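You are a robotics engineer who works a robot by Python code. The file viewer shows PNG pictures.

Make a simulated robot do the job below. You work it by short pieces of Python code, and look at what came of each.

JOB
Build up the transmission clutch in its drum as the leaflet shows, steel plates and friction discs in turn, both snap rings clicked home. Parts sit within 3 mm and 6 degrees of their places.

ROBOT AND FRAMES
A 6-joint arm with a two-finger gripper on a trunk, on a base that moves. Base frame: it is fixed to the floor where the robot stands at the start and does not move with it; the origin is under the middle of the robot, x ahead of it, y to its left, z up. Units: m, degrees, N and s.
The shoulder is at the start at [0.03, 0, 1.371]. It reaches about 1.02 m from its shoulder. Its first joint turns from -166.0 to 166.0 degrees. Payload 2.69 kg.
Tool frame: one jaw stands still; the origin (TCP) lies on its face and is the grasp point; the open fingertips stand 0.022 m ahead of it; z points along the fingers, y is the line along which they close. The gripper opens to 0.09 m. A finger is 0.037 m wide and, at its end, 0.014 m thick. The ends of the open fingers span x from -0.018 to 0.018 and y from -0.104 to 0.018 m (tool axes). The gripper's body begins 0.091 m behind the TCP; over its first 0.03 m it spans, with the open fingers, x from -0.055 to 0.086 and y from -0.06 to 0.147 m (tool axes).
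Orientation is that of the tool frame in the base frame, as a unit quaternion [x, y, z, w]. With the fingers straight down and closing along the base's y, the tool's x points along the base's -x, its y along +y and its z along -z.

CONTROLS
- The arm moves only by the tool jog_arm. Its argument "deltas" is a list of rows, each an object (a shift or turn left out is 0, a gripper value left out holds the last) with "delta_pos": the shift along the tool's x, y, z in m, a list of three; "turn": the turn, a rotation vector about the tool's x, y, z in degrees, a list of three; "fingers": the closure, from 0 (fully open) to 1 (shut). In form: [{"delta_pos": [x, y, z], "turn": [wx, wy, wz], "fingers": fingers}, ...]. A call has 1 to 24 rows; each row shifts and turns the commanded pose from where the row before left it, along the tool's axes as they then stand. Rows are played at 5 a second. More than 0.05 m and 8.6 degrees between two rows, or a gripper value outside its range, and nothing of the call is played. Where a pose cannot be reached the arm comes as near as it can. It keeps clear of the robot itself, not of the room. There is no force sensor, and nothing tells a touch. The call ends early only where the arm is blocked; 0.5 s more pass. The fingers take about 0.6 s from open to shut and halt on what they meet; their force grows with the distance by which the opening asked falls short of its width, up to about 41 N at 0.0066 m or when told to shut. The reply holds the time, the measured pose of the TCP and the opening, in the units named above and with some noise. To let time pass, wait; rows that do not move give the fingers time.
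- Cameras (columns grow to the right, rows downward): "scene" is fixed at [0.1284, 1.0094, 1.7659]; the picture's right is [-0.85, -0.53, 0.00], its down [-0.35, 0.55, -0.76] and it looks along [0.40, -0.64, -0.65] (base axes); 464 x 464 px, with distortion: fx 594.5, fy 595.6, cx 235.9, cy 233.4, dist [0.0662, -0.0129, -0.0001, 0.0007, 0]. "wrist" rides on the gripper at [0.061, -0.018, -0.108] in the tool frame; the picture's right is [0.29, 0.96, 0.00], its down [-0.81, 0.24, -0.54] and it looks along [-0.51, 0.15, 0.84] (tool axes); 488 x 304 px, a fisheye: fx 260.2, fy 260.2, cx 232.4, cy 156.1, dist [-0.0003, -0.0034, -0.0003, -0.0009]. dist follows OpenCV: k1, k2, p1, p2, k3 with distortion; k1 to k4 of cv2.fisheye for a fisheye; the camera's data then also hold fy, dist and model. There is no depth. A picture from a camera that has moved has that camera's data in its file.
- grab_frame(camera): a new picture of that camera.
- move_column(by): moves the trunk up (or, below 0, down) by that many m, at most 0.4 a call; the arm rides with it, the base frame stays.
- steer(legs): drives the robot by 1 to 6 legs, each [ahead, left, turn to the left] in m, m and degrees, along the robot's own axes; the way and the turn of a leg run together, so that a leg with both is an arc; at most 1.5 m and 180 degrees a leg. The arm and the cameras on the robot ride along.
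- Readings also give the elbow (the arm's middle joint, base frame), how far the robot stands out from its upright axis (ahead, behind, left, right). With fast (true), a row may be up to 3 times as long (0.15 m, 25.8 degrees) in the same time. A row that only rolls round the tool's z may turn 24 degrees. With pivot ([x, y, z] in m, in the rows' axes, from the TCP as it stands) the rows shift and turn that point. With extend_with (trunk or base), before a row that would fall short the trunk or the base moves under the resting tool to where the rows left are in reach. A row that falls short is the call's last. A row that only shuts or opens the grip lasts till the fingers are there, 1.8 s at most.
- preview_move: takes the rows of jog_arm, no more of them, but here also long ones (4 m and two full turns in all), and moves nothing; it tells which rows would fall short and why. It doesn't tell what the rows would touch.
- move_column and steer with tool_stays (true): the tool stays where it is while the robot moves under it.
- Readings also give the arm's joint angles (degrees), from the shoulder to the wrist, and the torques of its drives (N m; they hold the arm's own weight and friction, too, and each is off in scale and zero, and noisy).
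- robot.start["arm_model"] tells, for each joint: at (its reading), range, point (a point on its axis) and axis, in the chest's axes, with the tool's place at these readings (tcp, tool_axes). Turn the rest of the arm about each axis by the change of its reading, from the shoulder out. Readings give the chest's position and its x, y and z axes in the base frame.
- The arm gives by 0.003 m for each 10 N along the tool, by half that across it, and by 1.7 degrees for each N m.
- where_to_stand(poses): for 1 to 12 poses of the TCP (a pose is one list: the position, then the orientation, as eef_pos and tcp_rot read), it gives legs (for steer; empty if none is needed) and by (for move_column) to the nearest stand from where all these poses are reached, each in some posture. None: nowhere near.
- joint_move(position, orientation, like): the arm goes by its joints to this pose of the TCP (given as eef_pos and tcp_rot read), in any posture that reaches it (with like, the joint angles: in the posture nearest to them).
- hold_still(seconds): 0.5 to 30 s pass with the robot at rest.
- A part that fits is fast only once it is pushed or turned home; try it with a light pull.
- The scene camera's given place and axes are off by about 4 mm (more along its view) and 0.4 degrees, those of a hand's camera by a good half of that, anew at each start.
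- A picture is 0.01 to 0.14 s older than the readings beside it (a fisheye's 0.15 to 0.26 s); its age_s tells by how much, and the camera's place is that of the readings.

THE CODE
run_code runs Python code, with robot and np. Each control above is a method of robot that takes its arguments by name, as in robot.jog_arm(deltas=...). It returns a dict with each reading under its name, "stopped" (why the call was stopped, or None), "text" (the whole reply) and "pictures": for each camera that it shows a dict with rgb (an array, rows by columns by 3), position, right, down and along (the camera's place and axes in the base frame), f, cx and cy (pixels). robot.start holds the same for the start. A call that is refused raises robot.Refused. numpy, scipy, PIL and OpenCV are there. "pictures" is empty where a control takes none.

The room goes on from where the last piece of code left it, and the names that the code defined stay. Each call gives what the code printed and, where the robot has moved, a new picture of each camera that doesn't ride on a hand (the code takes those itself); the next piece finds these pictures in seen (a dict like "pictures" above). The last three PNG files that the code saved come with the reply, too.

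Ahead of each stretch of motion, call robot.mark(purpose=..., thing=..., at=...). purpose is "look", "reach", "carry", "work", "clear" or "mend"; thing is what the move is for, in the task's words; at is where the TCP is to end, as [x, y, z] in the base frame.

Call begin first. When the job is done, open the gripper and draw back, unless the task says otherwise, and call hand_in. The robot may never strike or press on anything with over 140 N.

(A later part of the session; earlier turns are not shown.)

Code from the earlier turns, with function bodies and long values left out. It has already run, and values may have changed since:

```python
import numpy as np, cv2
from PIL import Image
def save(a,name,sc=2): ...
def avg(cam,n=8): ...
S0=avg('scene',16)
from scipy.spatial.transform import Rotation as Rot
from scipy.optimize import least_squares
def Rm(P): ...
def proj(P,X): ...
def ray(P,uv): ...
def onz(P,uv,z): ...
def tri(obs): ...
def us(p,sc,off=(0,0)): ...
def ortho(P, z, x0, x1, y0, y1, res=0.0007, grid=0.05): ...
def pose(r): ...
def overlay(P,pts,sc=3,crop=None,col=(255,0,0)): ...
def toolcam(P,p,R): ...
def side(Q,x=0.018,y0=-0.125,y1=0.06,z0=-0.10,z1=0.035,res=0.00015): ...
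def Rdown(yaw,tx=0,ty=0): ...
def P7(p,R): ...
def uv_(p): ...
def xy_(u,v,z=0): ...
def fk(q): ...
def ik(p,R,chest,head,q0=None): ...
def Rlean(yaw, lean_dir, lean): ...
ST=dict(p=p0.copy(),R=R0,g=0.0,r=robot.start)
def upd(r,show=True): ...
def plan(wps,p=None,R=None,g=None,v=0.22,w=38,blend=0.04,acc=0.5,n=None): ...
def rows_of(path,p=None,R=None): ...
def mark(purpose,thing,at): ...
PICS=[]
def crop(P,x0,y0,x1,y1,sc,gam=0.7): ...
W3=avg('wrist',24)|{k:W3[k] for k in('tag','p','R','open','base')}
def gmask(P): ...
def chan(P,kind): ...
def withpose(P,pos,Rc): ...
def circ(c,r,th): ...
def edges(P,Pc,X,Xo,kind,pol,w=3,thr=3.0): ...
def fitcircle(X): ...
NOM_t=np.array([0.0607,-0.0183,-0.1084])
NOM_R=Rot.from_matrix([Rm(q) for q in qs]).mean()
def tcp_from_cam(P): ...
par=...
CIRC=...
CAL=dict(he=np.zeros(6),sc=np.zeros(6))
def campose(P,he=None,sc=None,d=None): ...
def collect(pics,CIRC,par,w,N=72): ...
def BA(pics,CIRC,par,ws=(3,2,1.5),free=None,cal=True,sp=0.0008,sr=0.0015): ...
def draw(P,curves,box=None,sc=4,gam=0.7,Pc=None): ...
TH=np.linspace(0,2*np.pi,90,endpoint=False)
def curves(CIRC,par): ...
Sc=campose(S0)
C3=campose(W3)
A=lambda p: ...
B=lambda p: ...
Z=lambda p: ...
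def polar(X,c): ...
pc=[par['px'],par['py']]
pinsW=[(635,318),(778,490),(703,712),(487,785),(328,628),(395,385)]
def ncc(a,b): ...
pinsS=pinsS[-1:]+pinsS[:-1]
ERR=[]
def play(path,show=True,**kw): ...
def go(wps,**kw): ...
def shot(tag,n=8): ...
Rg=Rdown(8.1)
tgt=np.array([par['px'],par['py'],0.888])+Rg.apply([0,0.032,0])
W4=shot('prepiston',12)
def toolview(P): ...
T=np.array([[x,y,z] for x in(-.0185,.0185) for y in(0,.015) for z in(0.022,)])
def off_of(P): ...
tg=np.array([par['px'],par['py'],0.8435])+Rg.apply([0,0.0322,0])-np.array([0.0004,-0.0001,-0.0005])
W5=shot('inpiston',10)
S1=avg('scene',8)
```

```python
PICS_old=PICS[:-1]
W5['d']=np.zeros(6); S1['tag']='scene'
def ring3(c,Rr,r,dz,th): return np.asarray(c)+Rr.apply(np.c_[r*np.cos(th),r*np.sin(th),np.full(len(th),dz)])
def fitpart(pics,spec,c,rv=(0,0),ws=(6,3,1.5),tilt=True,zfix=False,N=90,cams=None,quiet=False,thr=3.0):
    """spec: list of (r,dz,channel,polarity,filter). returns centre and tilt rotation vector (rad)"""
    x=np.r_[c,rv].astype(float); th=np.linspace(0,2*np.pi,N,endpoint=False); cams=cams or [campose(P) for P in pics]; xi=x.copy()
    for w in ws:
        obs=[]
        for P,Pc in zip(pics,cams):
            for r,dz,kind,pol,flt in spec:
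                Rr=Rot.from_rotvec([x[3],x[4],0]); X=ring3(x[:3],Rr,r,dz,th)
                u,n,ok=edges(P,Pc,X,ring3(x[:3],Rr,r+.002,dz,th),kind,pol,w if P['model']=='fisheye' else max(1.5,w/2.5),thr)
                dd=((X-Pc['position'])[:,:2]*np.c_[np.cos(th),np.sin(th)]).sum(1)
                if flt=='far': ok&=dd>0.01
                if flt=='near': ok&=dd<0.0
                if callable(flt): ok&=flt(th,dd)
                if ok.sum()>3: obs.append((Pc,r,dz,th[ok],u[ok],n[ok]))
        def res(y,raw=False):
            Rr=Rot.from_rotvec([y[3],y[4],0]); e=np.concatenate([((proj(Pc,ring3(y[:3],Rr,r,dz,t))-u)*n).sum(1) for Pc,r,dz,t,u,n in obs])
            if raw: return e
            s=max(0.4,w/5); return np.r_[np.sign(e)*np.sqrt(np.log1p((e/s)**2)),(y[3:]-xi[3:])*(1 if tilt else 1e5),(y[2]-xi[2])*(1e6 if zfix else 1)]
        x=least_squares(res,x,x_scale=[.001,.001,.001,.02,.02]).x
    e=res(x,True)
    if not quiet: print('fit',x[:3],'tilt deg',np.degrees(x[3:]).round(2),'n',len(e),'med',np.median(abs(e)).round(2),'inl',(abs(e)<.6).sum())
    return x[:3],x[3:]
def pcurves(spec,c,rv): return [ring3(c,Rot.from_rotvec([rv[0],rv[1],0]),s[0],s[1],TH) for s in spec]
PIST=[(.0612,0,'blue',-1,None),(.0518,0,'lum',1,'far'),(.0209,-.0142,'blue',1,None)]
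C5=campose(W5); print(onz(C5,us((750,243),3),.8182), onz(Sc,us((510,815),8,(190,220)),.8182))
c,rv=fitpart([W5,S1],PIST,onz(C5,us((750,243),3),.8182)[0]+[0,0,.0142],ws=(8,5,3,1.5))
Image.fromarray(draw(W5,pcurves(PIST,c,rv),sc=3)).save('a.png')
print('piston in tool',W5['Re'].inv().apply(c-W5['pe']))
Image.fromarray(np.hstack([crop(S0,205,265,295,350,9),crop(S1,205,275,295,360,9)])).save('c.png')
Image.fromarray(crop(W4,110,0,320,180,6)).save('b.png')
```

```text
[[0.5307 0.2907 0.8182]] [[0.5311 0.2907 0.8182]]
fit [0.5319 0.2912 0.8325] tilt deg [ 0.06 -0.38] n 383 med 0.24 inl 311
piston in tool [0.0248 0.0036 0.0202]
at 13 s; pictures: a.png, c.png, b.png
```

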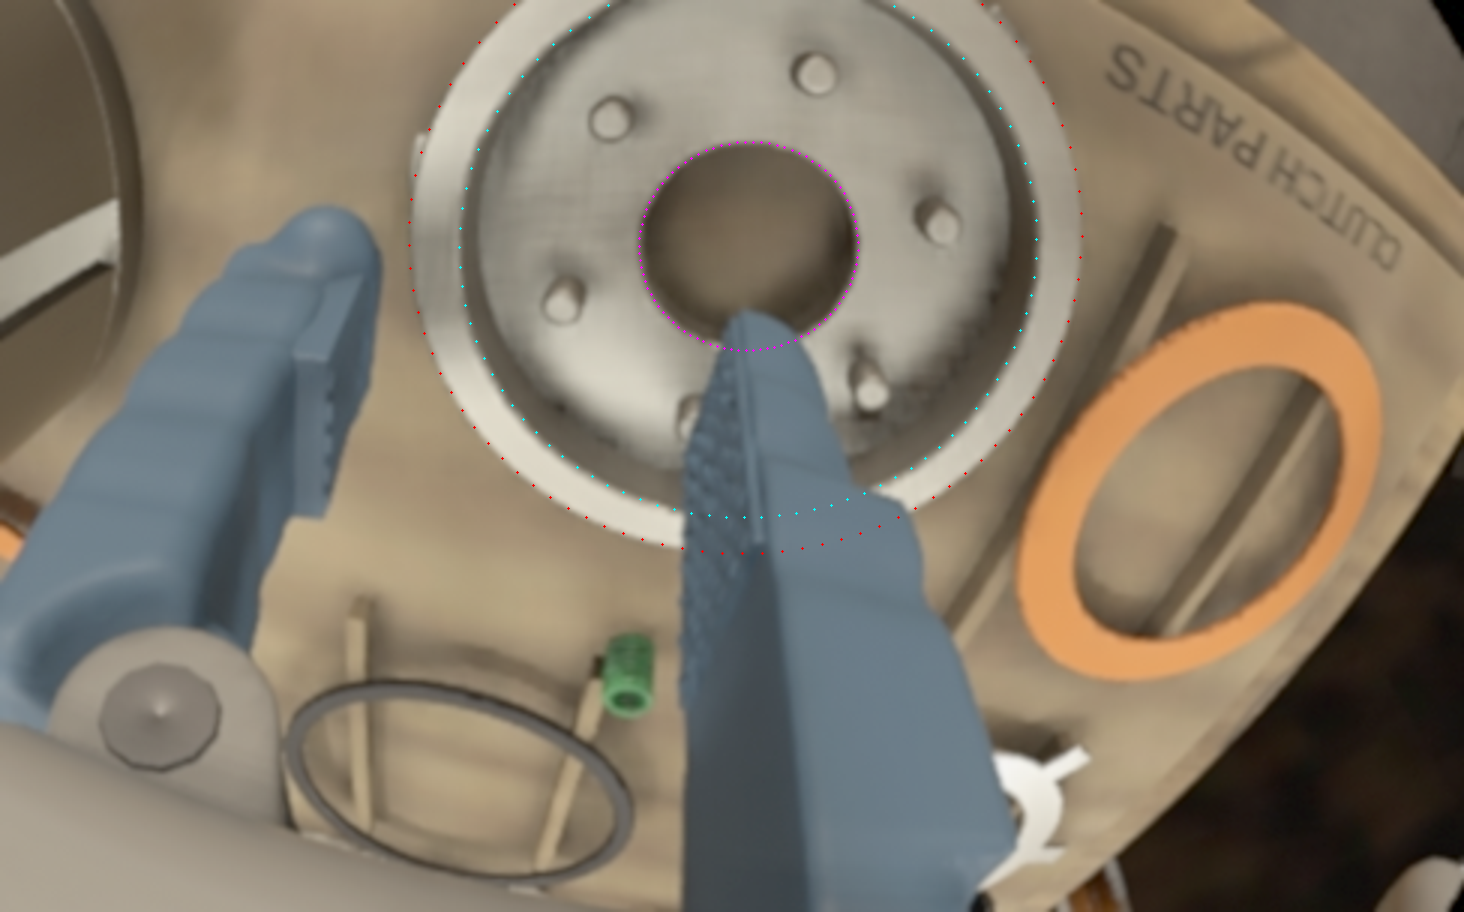

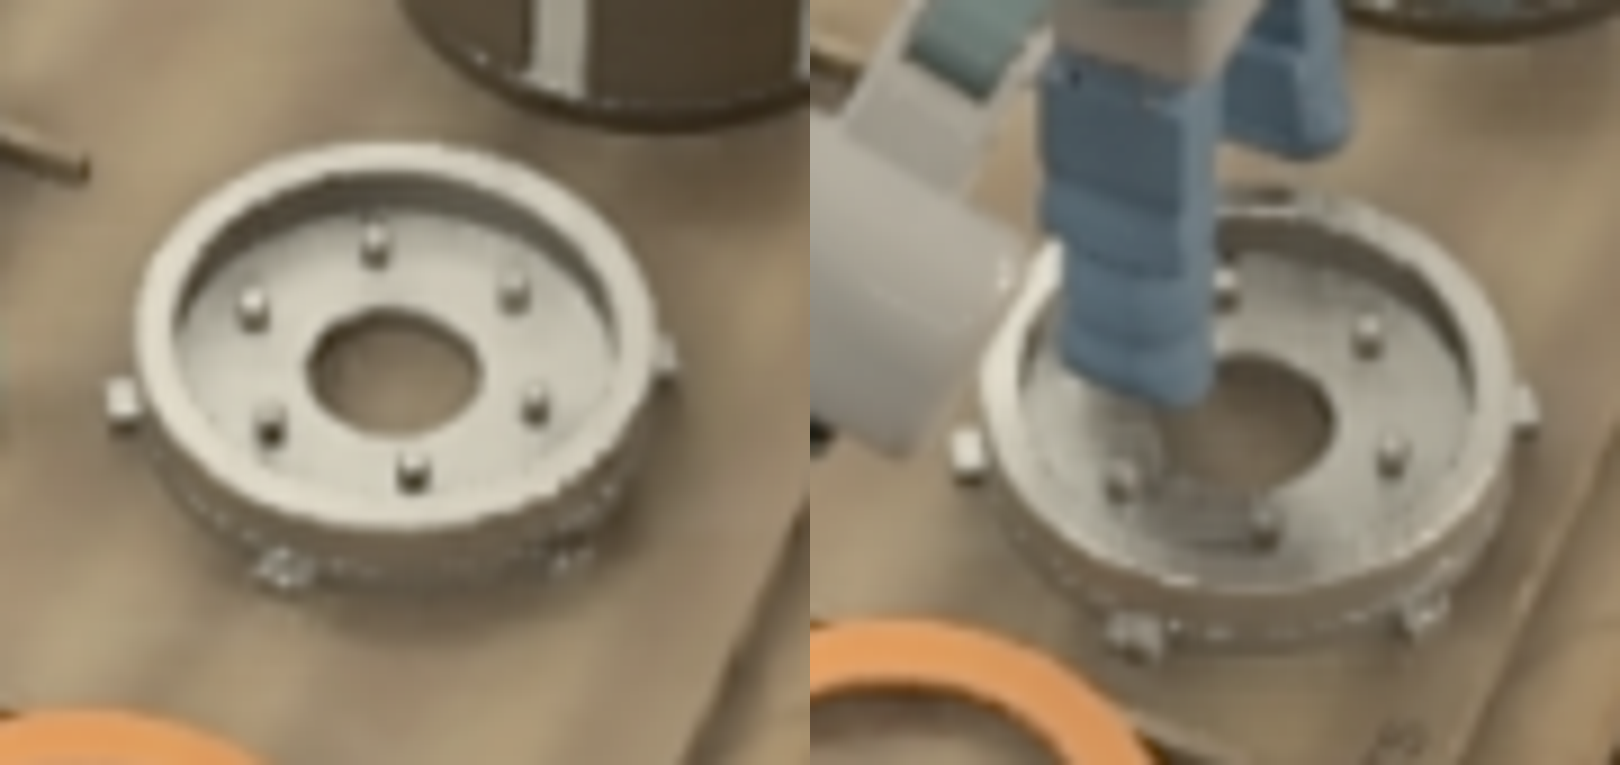

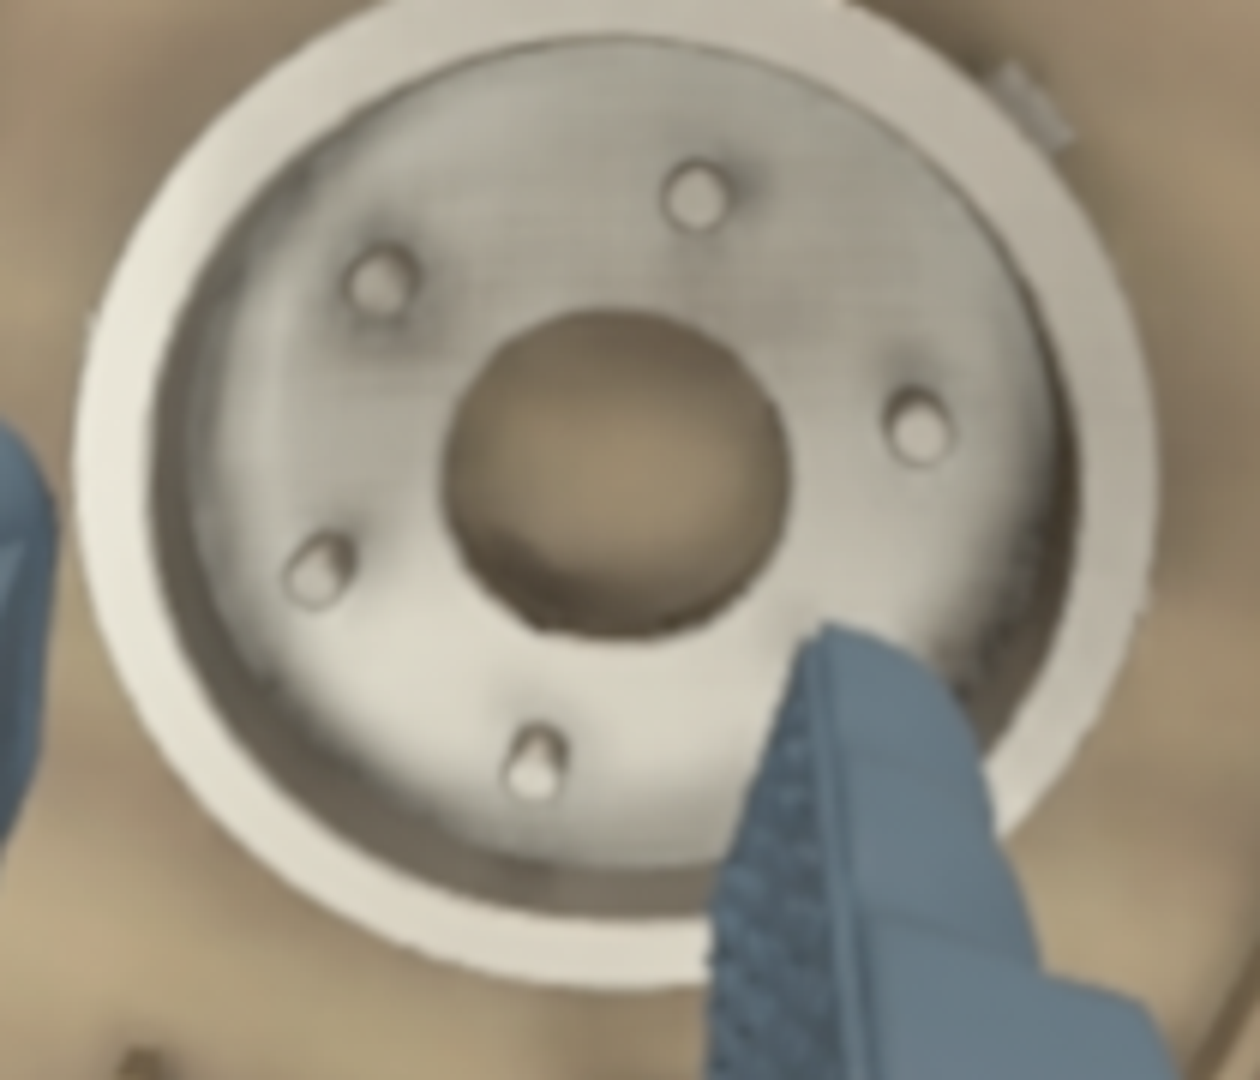

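```python
Image.fromarray(crop(W5,160,0,340,170,7,1.0)).save('a.png')
pc2=c.copy()
pw=[(814,74),(939,226),(871,391),(562,302),(609,120)]
for z in(0.825,0.828,0.831):
    X=onz(C5,[us(a,3) for a in pw],z); print(z,fitcircle(X),polar(X,pc2).T)
ps=[(1391,452),(1263,522),(1120,478),(1226,283),(1366,331)]
for a,b in zip(pw,[ps[0],ps[1],ps[2],ps[3],ps[4]]):
    X,e=tri([(C5,us(a,3)),(Sc,us((b[0]-810,b[1]),9,(205,275)))]); print(X,polar(X,pc2),e)
C4=campose(W4)
for a,b in zip([(698,199),(921,433),(533,774),(315,579),(380,285)],[(635,318),(778,490),(487,785),(328,628),(395,385)]):
    X,e=tri([(C4,us(a,6,(110,0))),(C3,B(b))]); print(X,polar(X,pc),e)
```

```text
0.825 (array([0.5323, 0.2911]), np.float64(0.03594140981043685)) [[  35.6   35.3   36.4   36.    36. ]
 [-171.5  127.2   67.3  -52.8 -111.5]]
0.828 (array([0.5316, 0.2905]), np.float64(0.03515156049756903)) [[  35.7   34.5   34.7   35.3   36. ]
 [-170.7  128.8   68.   -54.4 -112.2]]
0.831 (array([0.5308, 0.2899]), np.float64(0.03436171118471139)) [[  35.7   33.8   33.1   34.5   36.1]
 [-170.   130.5   68.9  -56.  -113. ]]
[0.4966 0.286  0.8243] [[  35.7 -171.7]] [array([ 0.01, -0.14]), array([-0.04, -0.01])]
[0.5107 0.3194 0.8249] [[ 35.3 127. ]] [array([-0.05,  0.23]), array([0.06, 0.02])]
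[0.5456 0.3249 0.8243] [[36.4 67.8]] [array([ 0.28, -0.8 ]), array([-0.21, -0.14])]
[0.5537 0.2625 0.8257] [[ 36.1 -52.7]] [array([-0.19,  0.55]), array([0.13, 0.09])]
[0.5188 0.2578 0.8252] [[  35.9 -111.4]] [array([-0.02,  0.27]), array([0.07, 0.02])]
[0.523  0.2677 0.7969] [[ 40.8 166.5]] [array([-1.96,  6.56]), array([ 1.09, -4.67])]
[0.5391 0.3079 0.7917] [[ 55.  115.3]] [array([-1.34,  5.47]), array([ 0.61, -3.89])]
[0.6058 0.2795 0.7944] [[48.1 26.2]] [array([-0.28,  4.02]), array([-0.1 , -3.03])]
[0.5887 0.2403 0.797 ] [[ 31.6 -34.5]] [array([-0.49,  4.35]), array([ 0.08, -3.34])]
[0.5481 0.2349 0.7972] [[  27.5 -122. ]] [array([-1.24,  5.91]), array([ 0.64, -4.42])]
at 13 s; pictures: a.png
```

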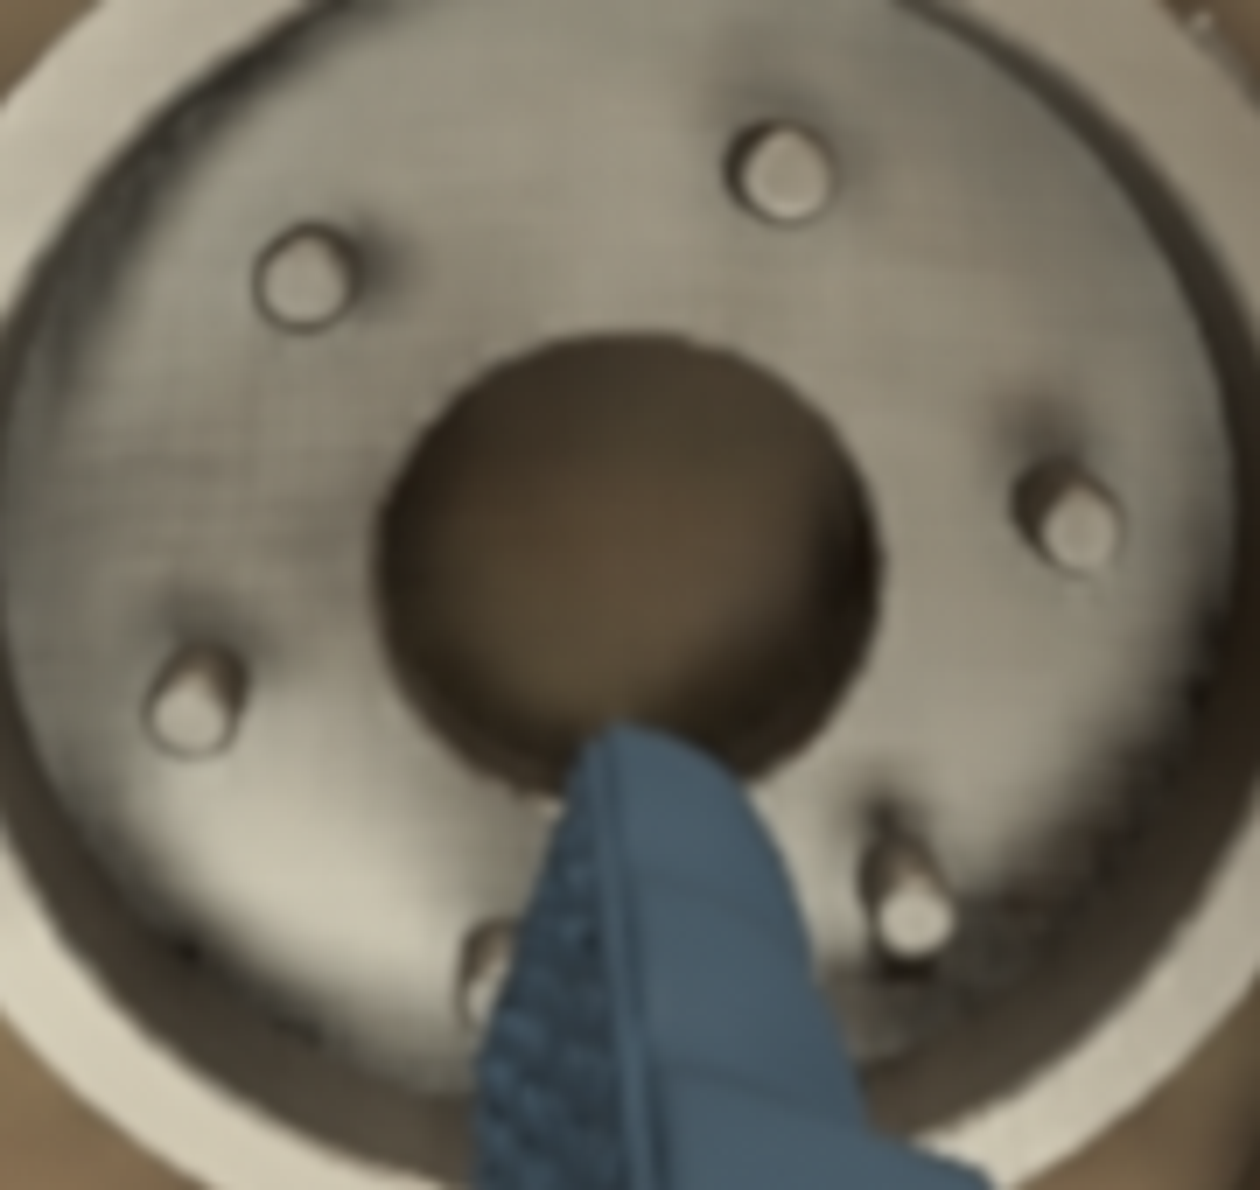

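```python
W4['d']=np.zeros(6); c4,_=fitpart([W4],PIST,onz(campose(W4),us((617,475),6,(110,0)),.8182)[0]+[0,0,.0142],ws=(8,5,3,1.5))
S1=avg('scene',24); S1['tag']='scene'
def intool(P,X): return P['Re'].inv().apply(X-P['pe']-P.get('d',np.zeros(6))[:3])
for nm,a,b in(('step',(900,499),(1181,278)),('tip',(762,315),(1192,405)),('mtip',(328,207),(1328,155))):
    X,e=tri([(C5,us(a,3)),(Sc,us((b[0]-810,b[1]),9,(205,275)))]); print(nm,X,intool(W5,X),e)
def line(a,b,n=12): return np.linspace(a,b,n)
def tw(P,T): return P['pe']+P.get('d',np.zeros(6))[:3]+P['Re'].apply(T)
prof=np.array([[.002,.02],[.006,.0225],[.011,.02],[.0135,.015],[.015,.008],[.015,-.01],[.015,-.031],[.022,-.031],[.022,-.08]])
cs=[tw(W5,np.concatenate([line([x,*prof[i]],[x,*prof[i+1]],4) for i in range(len(prof)-1)])) for x in(.017,-.017)]
cs.append(np.array([[pc2[0]+.036*np.cos(a),pc2[1]+.036*np.sin(a),.825] for a in np.radians(7.8+60*np.arange(6))]))
Image.fromarray(draw(S1,cs,(222,270,282,335),16)).save('a.png')
Image.fromarray(draw(W5,cs,(200,80,320,200),8)).save('b.png')
r=upd(robot.hold_still(seconds=0.5))
```

```text
fit [0.5503 0.2717 0.8319] tilt deg [-0.72 -1.14] n 213 med 0.23 inl 166
step [0.5378 0.311  0.8818] [ 0.0161  0.0227 -0.0289] [array([-0.27,  0.62]), array([0.1 , 0.09])]
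tip [0.5416 0.2979 0.8244] [0.0142 0.0089 0.0283] [array([-0.29,  0.94]), array([0.23, 0.14])]
mtip [0.5537 0.2128 0.8241] [ 0.014  -0.0771  0.0282] [array([-0.49,  1.77]), array([0.41, 0.26])]
t 13.0 p [0.5577 0.2908 0.853 ] ypr [ 0.33 -0.14  7.91] open 0.0608 stop None
   q [-48.1, 48.0, 0.0, 98.5, 0.1, 33.2, 48.0] tau [1.62, -15.86, 0.43, -3.9, -0.18, -1.29, -0.04]
at 13 s; pictures: scene, a.png, b.png
```

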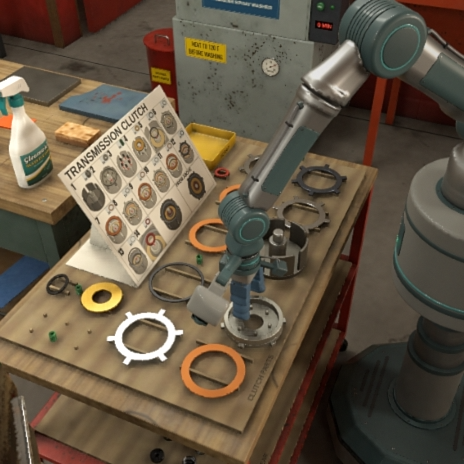

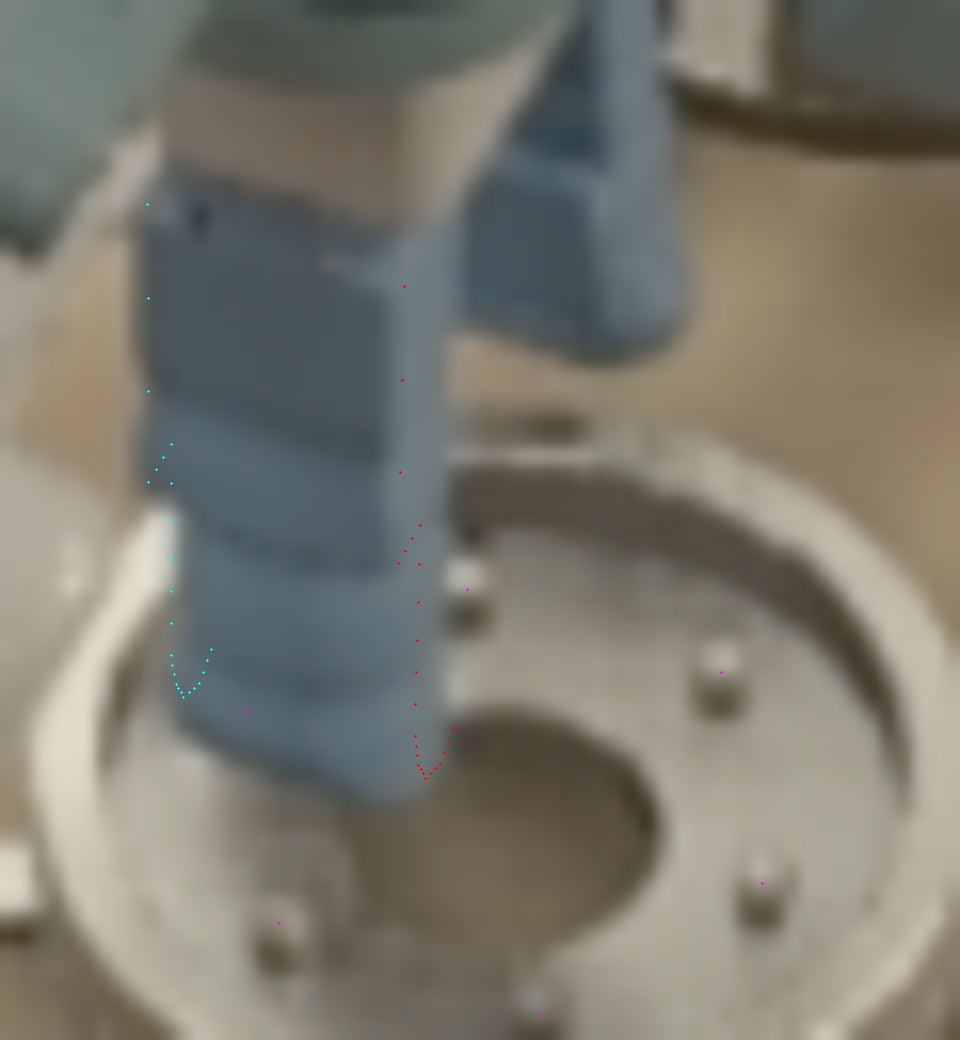

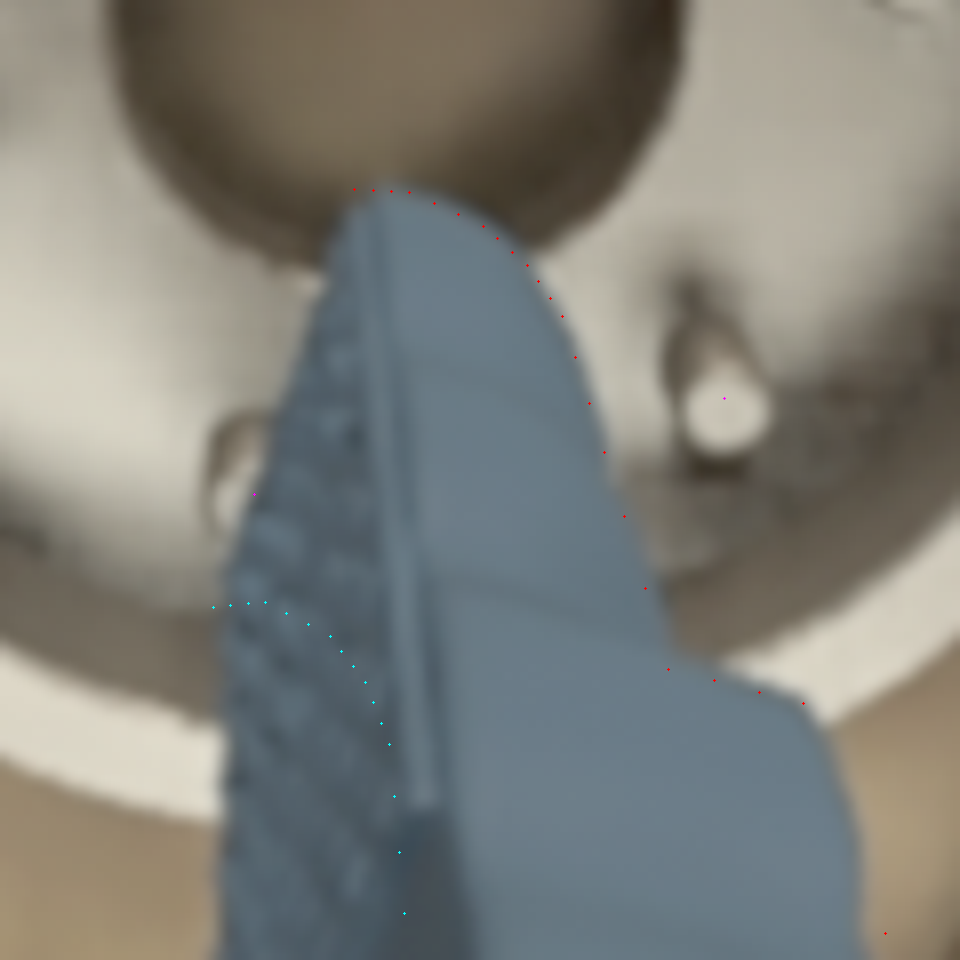

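```python
ZT=0.028
_plan0=plan
def plan(wps,**kw):
    out=_plan0(wps,**kw); g0=ST['g']; Gs=[g0]
    for a in wps: Gs.append(a[2] if len(a)>2 and a[2] is not None else Gs[-1])
    lv=[Gs[0]]+[g for i,g in enumerate(Gs[1:]) if abs(g-Gs[i])>1e-9]; k=0; res=[]
    for q,Rq,g in out:   # change the fingers in one step per leg
        if k+1<len(lv) and abs(g-lv[k])>1e-6: k+=1
        res.append((q,Rq,lv[k]))
    res[-1]=(res[-1][0],res[-1][1],Gs[-1]); return res
PICS=[P for P in PICS if P['tag'] not in('prepiston','inpiston')]
tg=np.array([pc2[0],pc2[1],0.8225+ZT])+Rg.apply([0,0.030,0])
mark('mend','piston',tg)
go([(ST['cp']+[0,0,.03],Rg,0.37),(tg+[0,0,.022],Rg)],v=0.12,acc=0.4,blend=0.015)
W=shot('prep2'); W['d']=np.zeros(6); c,rv=fitpart([W],PIST,pc2,ws=(6,3,1.5),tilt=False); print('in tool',intool(W,c))
Image.fromarray(draw(W,pcurves(PIST,c,rv),sc=3)).save('a.png')
Image.fromarray(side(toolview(W),0.015)).save('b.png')
```

```text
t 14.4 p [0.527  0.3226 0.8725] ypr [-0.01 -0.11  7.8 ] open 0.0566 stop None
   q [-52.3, 46.6, 0.0, 97.0, -0.1, 36.2, 52.4] tau [0.74, -27.12, 0.31, -7.64, 0.18, -0.21, -0.03]
   rows 5 err mm [-0.6  1.7  0. ] deg [ 0.01 -0.11 -0.3 ]
prep2 read-cmd [-0.1  1.5  0.5] [ 0.04 -0.09 -0.26]
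fit [0.5308 0.2921 0.8332] tilt deg [-0. -0.] n 182 med 0.32 inl 137
in tool [ 0.001  -0.0304  0.0397]
at 14 s; pictures: scene, a.png, b.png
```

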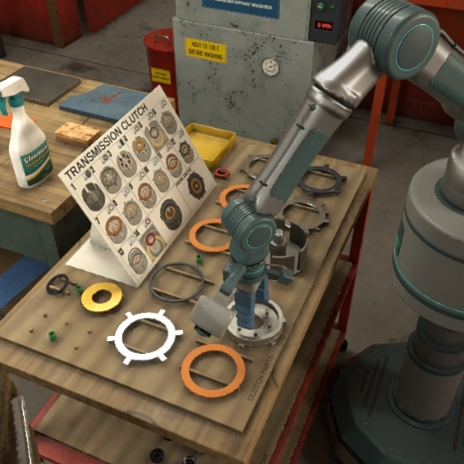

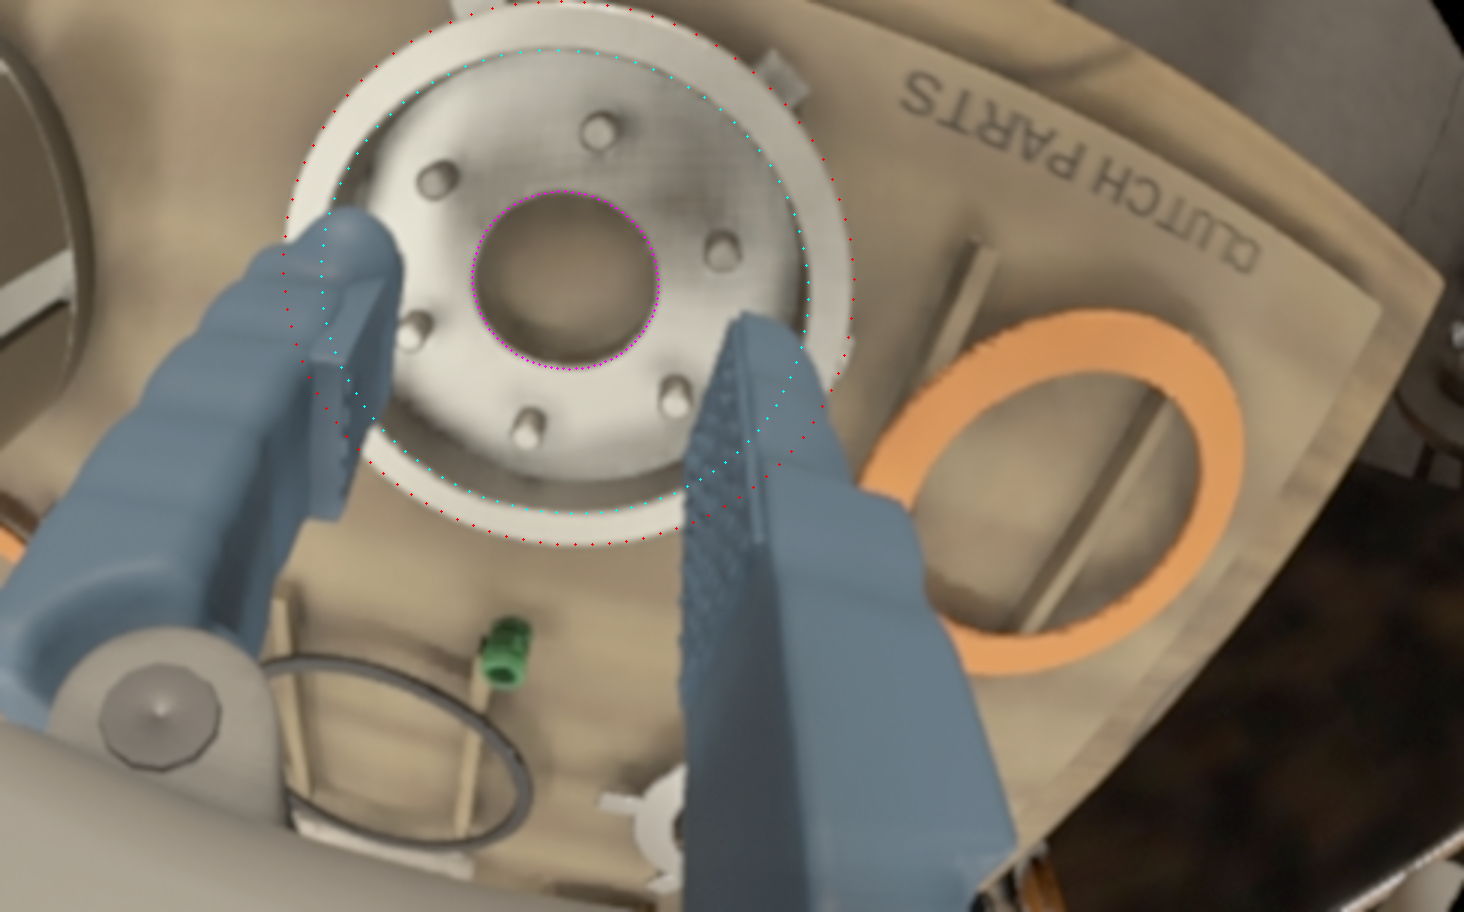

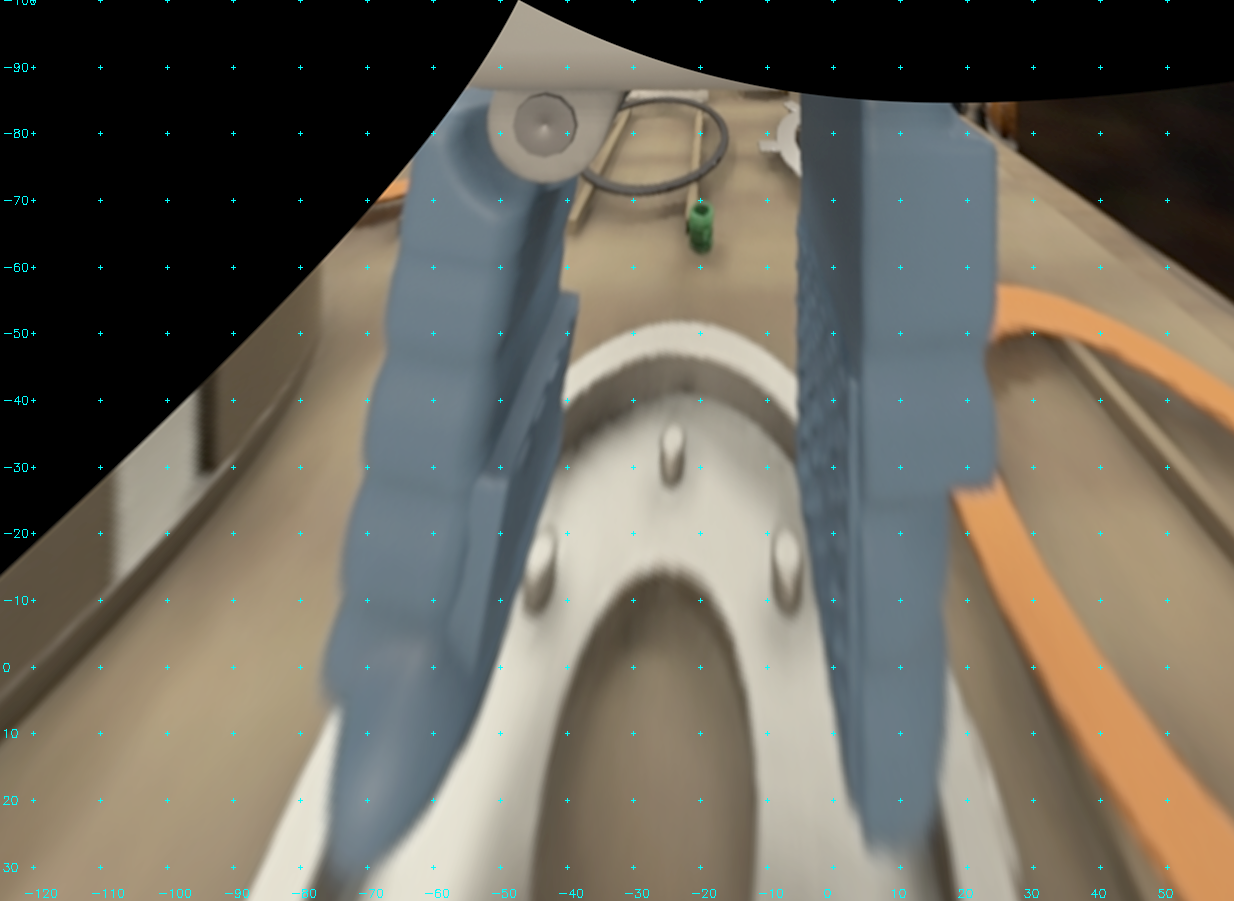

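```python
def rel(d): return ST['cp']+ST['cR'].apply(d)
def grip(g,n=1):
    return play([(ST['cp'],ST['cR'],g)]*n)
mark('reach','piston',rel([0.0015,0,0.0215]))
go([(rel([0.0015,0,0.008]),),(rel([0.0015,0,0.0215]),)],v=0.05,acc=0.2,blend=0.004)
if abs(ERR[-1][2])<3: grip(0.2)
W=shot('gripP'); W['d']=np.zeros(6); c,rv=fitpart([W],PIST,c,ws=(6,3,1.5)); print('in tool',intool(W,c))
Image.fromarray(draw(W,pcurves(PIST,c,rv),sc=3)).save('a.png')
```

```text
t 15.6 p [0.5258 0.3219 0.8525] ypr [ 0.11 -0.12  7.8 ] open 0.0566 stop None
   q [-52.3, 48.6, 0.0, 96.9, 0.0, 34.2, 52.3] tau [1.88, -25.14, 0.06, -6.73, -0.09, -0.33, -0.05]
   rows 4 err mm [-0.4  1.2  1.5] deg [ 0.12 -0.11 -0.3 ]
t 16.2 p [0.5258 0.322  0.8523] ypr [ 0.22 -0.13  7.8 ] open 0.0716 stop None
   q [-52.3, 48.7, 0.0, 96.8, 0.1, 34.1, 52.2] tau [2.16, -25.15, -0.51, -6.51, -0.17, -0.27, -0.04]
   rows 1 err mm [-0.4  1.3  1.3] deg [ 0.24 -0.1  -0.3 ]
gripP read-cmd [0.6 0.9 1.2] [ 0.23 -0.07 -0.25]
fit [0.5318 0.2909 0.8316] tilt deg [-0.4  -1.49] n 185 med 0.28 inl 141
in tool [-0.0008 -0.0311  0.0205]
at 16 s; pictures: scene, a.png
```

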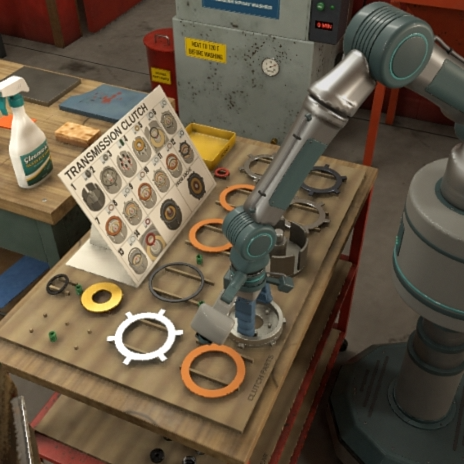

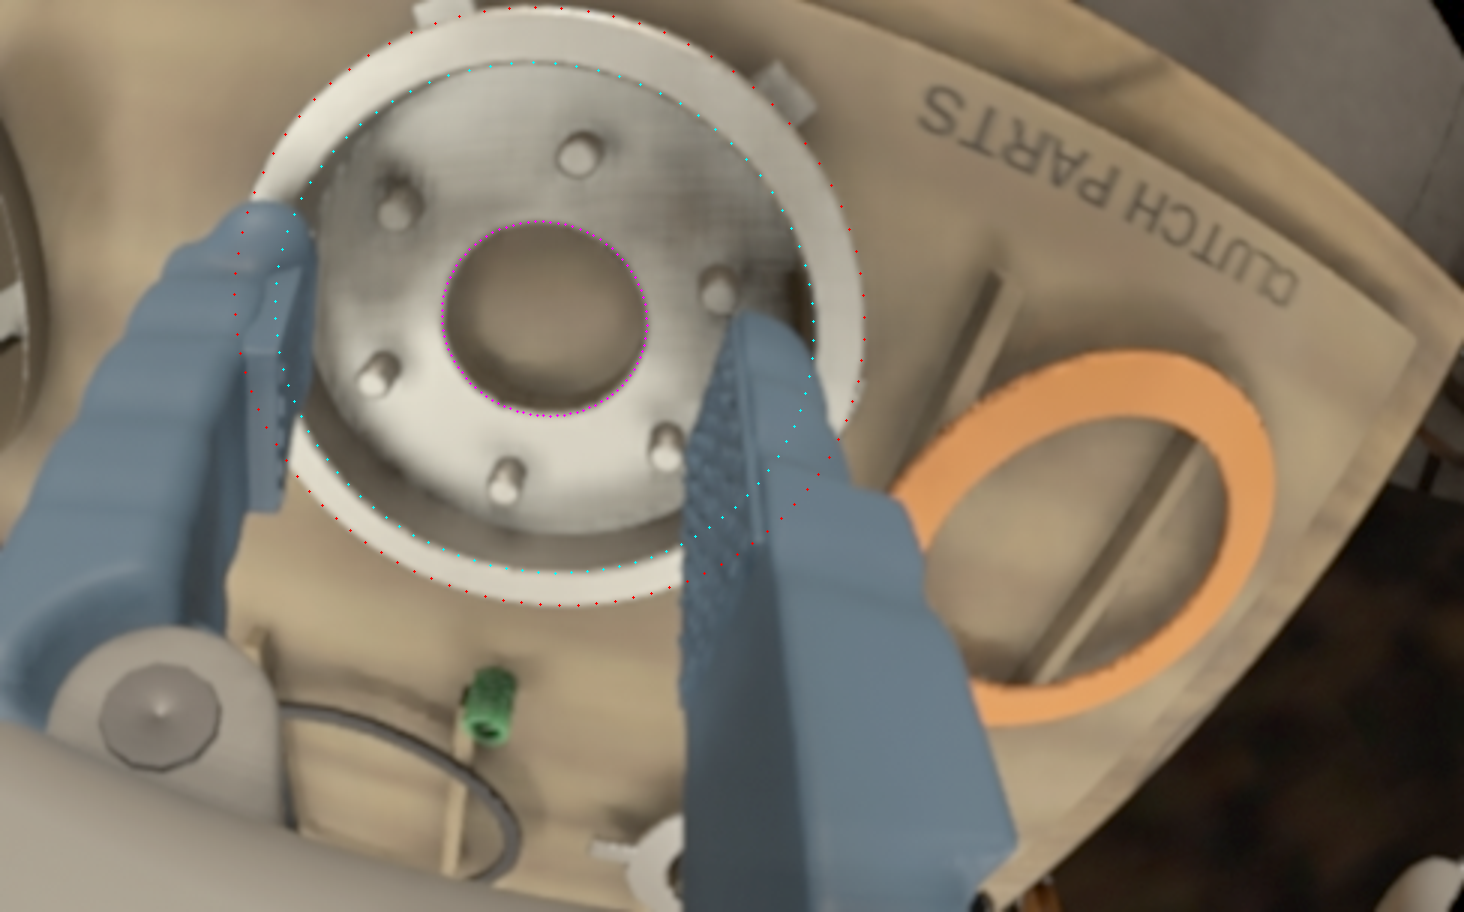

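```python
Wg=W; Wg['rgb']=avg('wrist',20)['rgb']
S2=avg('scene',24); S2['tag']='scene'
Image.fromarray(np.hstack([crop(Wg,45,45,135,175,7,0.8),crop(PICS[-2],70,45,160,175,7,0.8)])).save('a.png')
Image.fromarray(np.hstack([crop(S2,230,285,285,345,14),crop(S1,230,275,285,335,14)])).save('b.png')
Image.fromarray(side(toolview(Wg),0.017)).save('c.png')
```

```text
at 16 s; pictures: a.png, b.png, c.png
```

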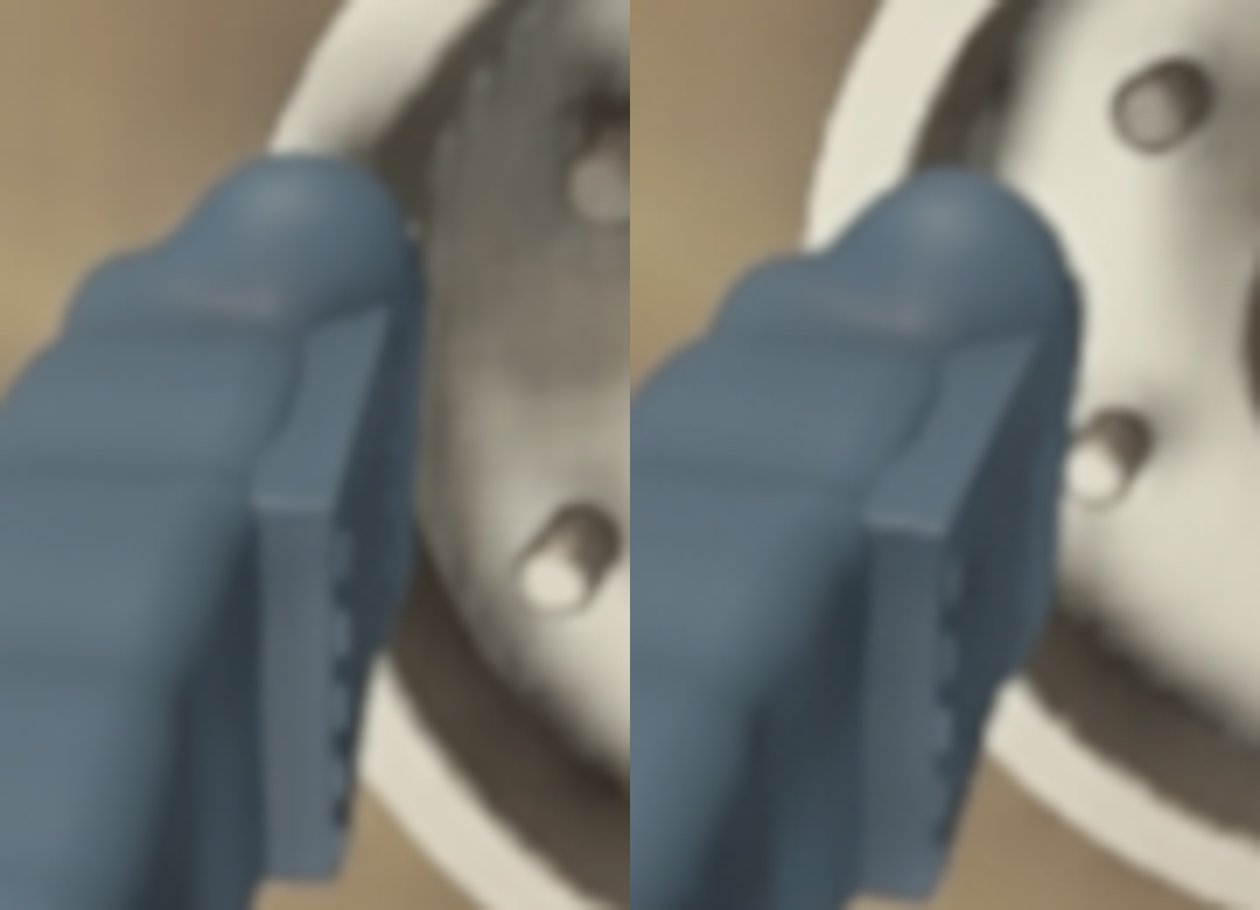

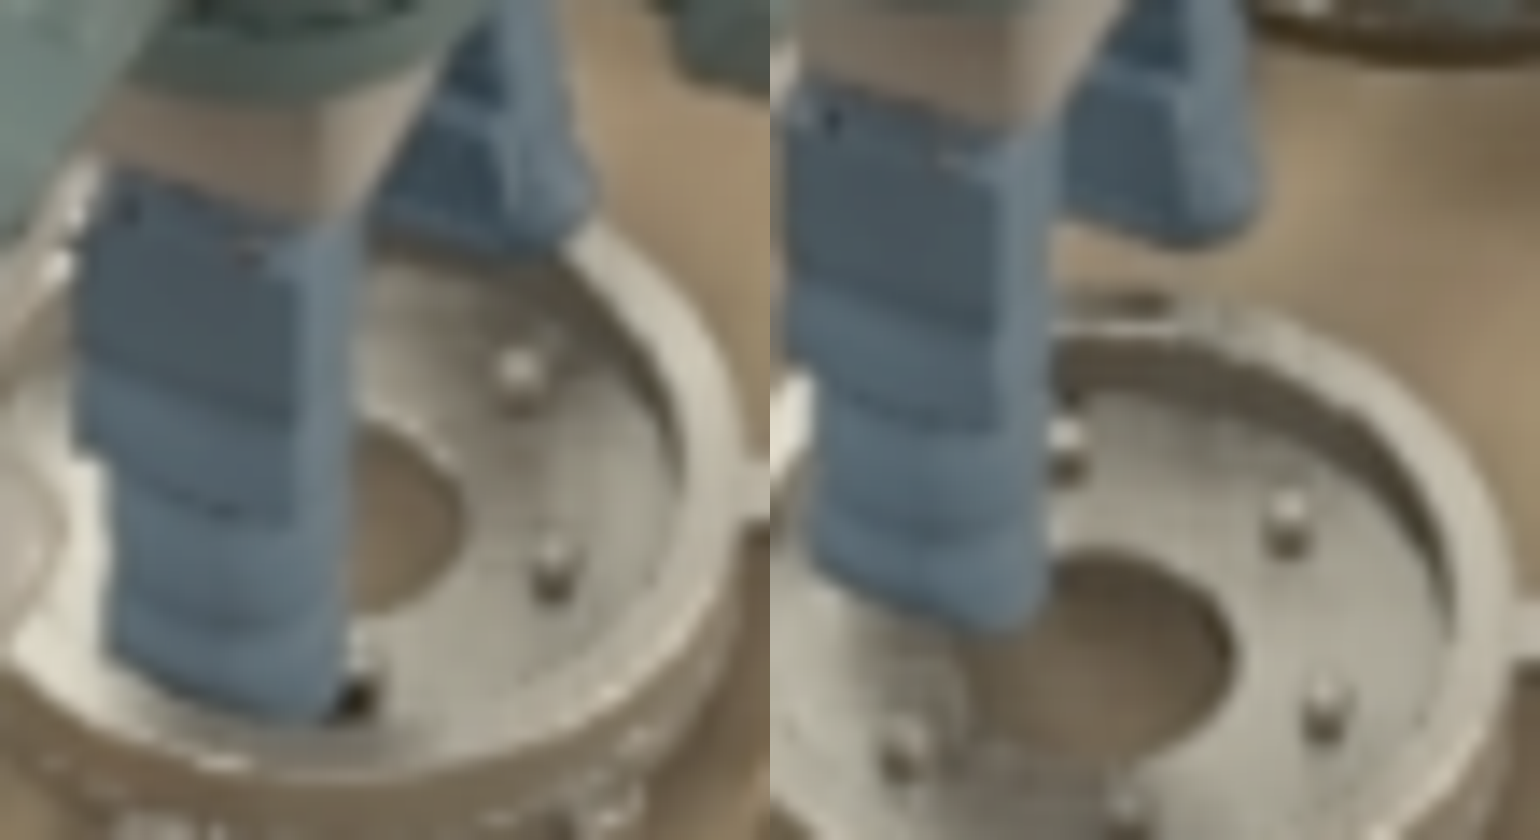

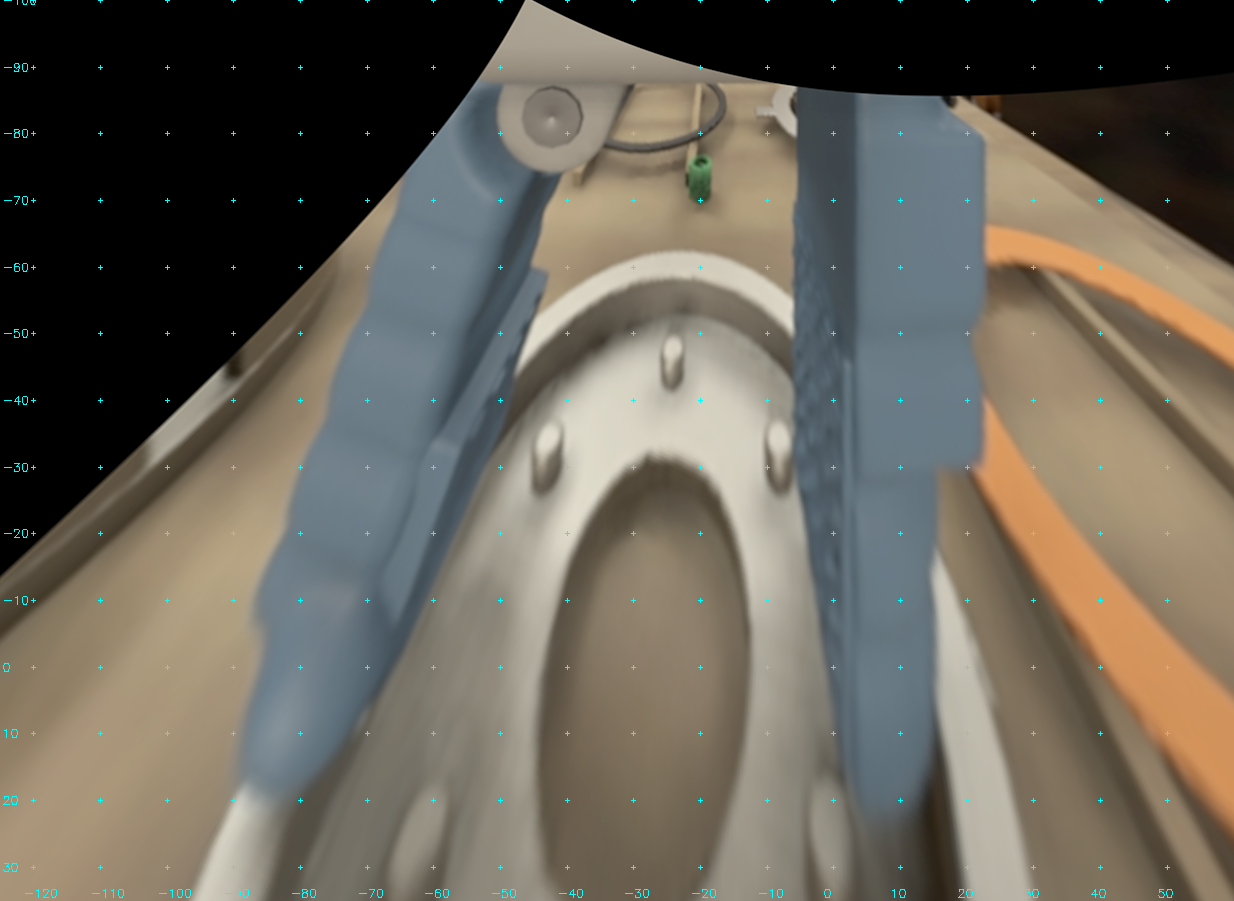

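```python
Rg2=Rdown(8.3,-3.4)
tip=np.array([0,0.009,ZT]); tipw=ST['cp']+ST['cR'].apply(tip)+Rg.apply([0,0.0005,0.0045])
tg=tipw-Rg2.apply(tip)
mark('mend','piston',tg)
grip(0.33,2)
go([(tg,Rg2)],v=0.03,w=10,acc=0.15)
grip(0.18)
W=shot('gripP2'); W['d']=np.zeros(6); c,rv=fitpart([W],PIST,c,ws=(6,3,1.5)); print('in tool',intool(W,c))
Image.fromarray(draw(W,pcurves(PIST,c,rv),sc=3)).save('a.png')
```

```text
t 17.0 p [0.5257 0.322  0.8521] ypr [ 0.23 -0.02  7.8 ] open 0.0594 stop None
   q [-52.3, 48.7, 0.0, 96.8, 0.1, 34.1, 52.1] tau [2.1, -24.64, 0.34, -6.89, -0.17, -0.3, 0.04]
   rows 2 err mm [-0.5  1.3  1.1] deg [ 0.23  0.02 -0.3 ]
t 18.0 p [0.529  0.3221 0.8495] ypr [ 2.97 -0.21  8.03] open 0.0598 stop None
   q [-51.6, 48.2, 0.0, 98.9, 3.5, 30.3, 48.5] tau [0.96, -21.46, 0.05, -4.41, -0.12, 0.05, 0.18]
   rows 3 err mm [2.6 2.6 3.6] deg [-0.39 -0.27 -0.27]
t 18.5 p [0.5264 0.322  0.8477] ypr [2.99 0.02 7.92] open 0.0722 stop None
   q [-51.5, 48.3, 0.0, 98.9, 3.7, 30.2, 48.3] tau [2.09, -23.13, 0.26, -3.97, -0.04, 0.55, 0.03]
   rows 1 err mm [0.  2.5 1.8] deg [-0.41 -0.04 -0.38]
gripP2 read-cmd [0.1 2.6 1.4] [-0.31 -0.05 -0.35]
fit [0.5317 0.2897 0.8317] tilt deg [-0.47 -1.26] n 177 med 0.25 inl 142
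in tool [-0.0007 -0.0337  0.0138]
at 19 s; pictures: scene, a.png
```

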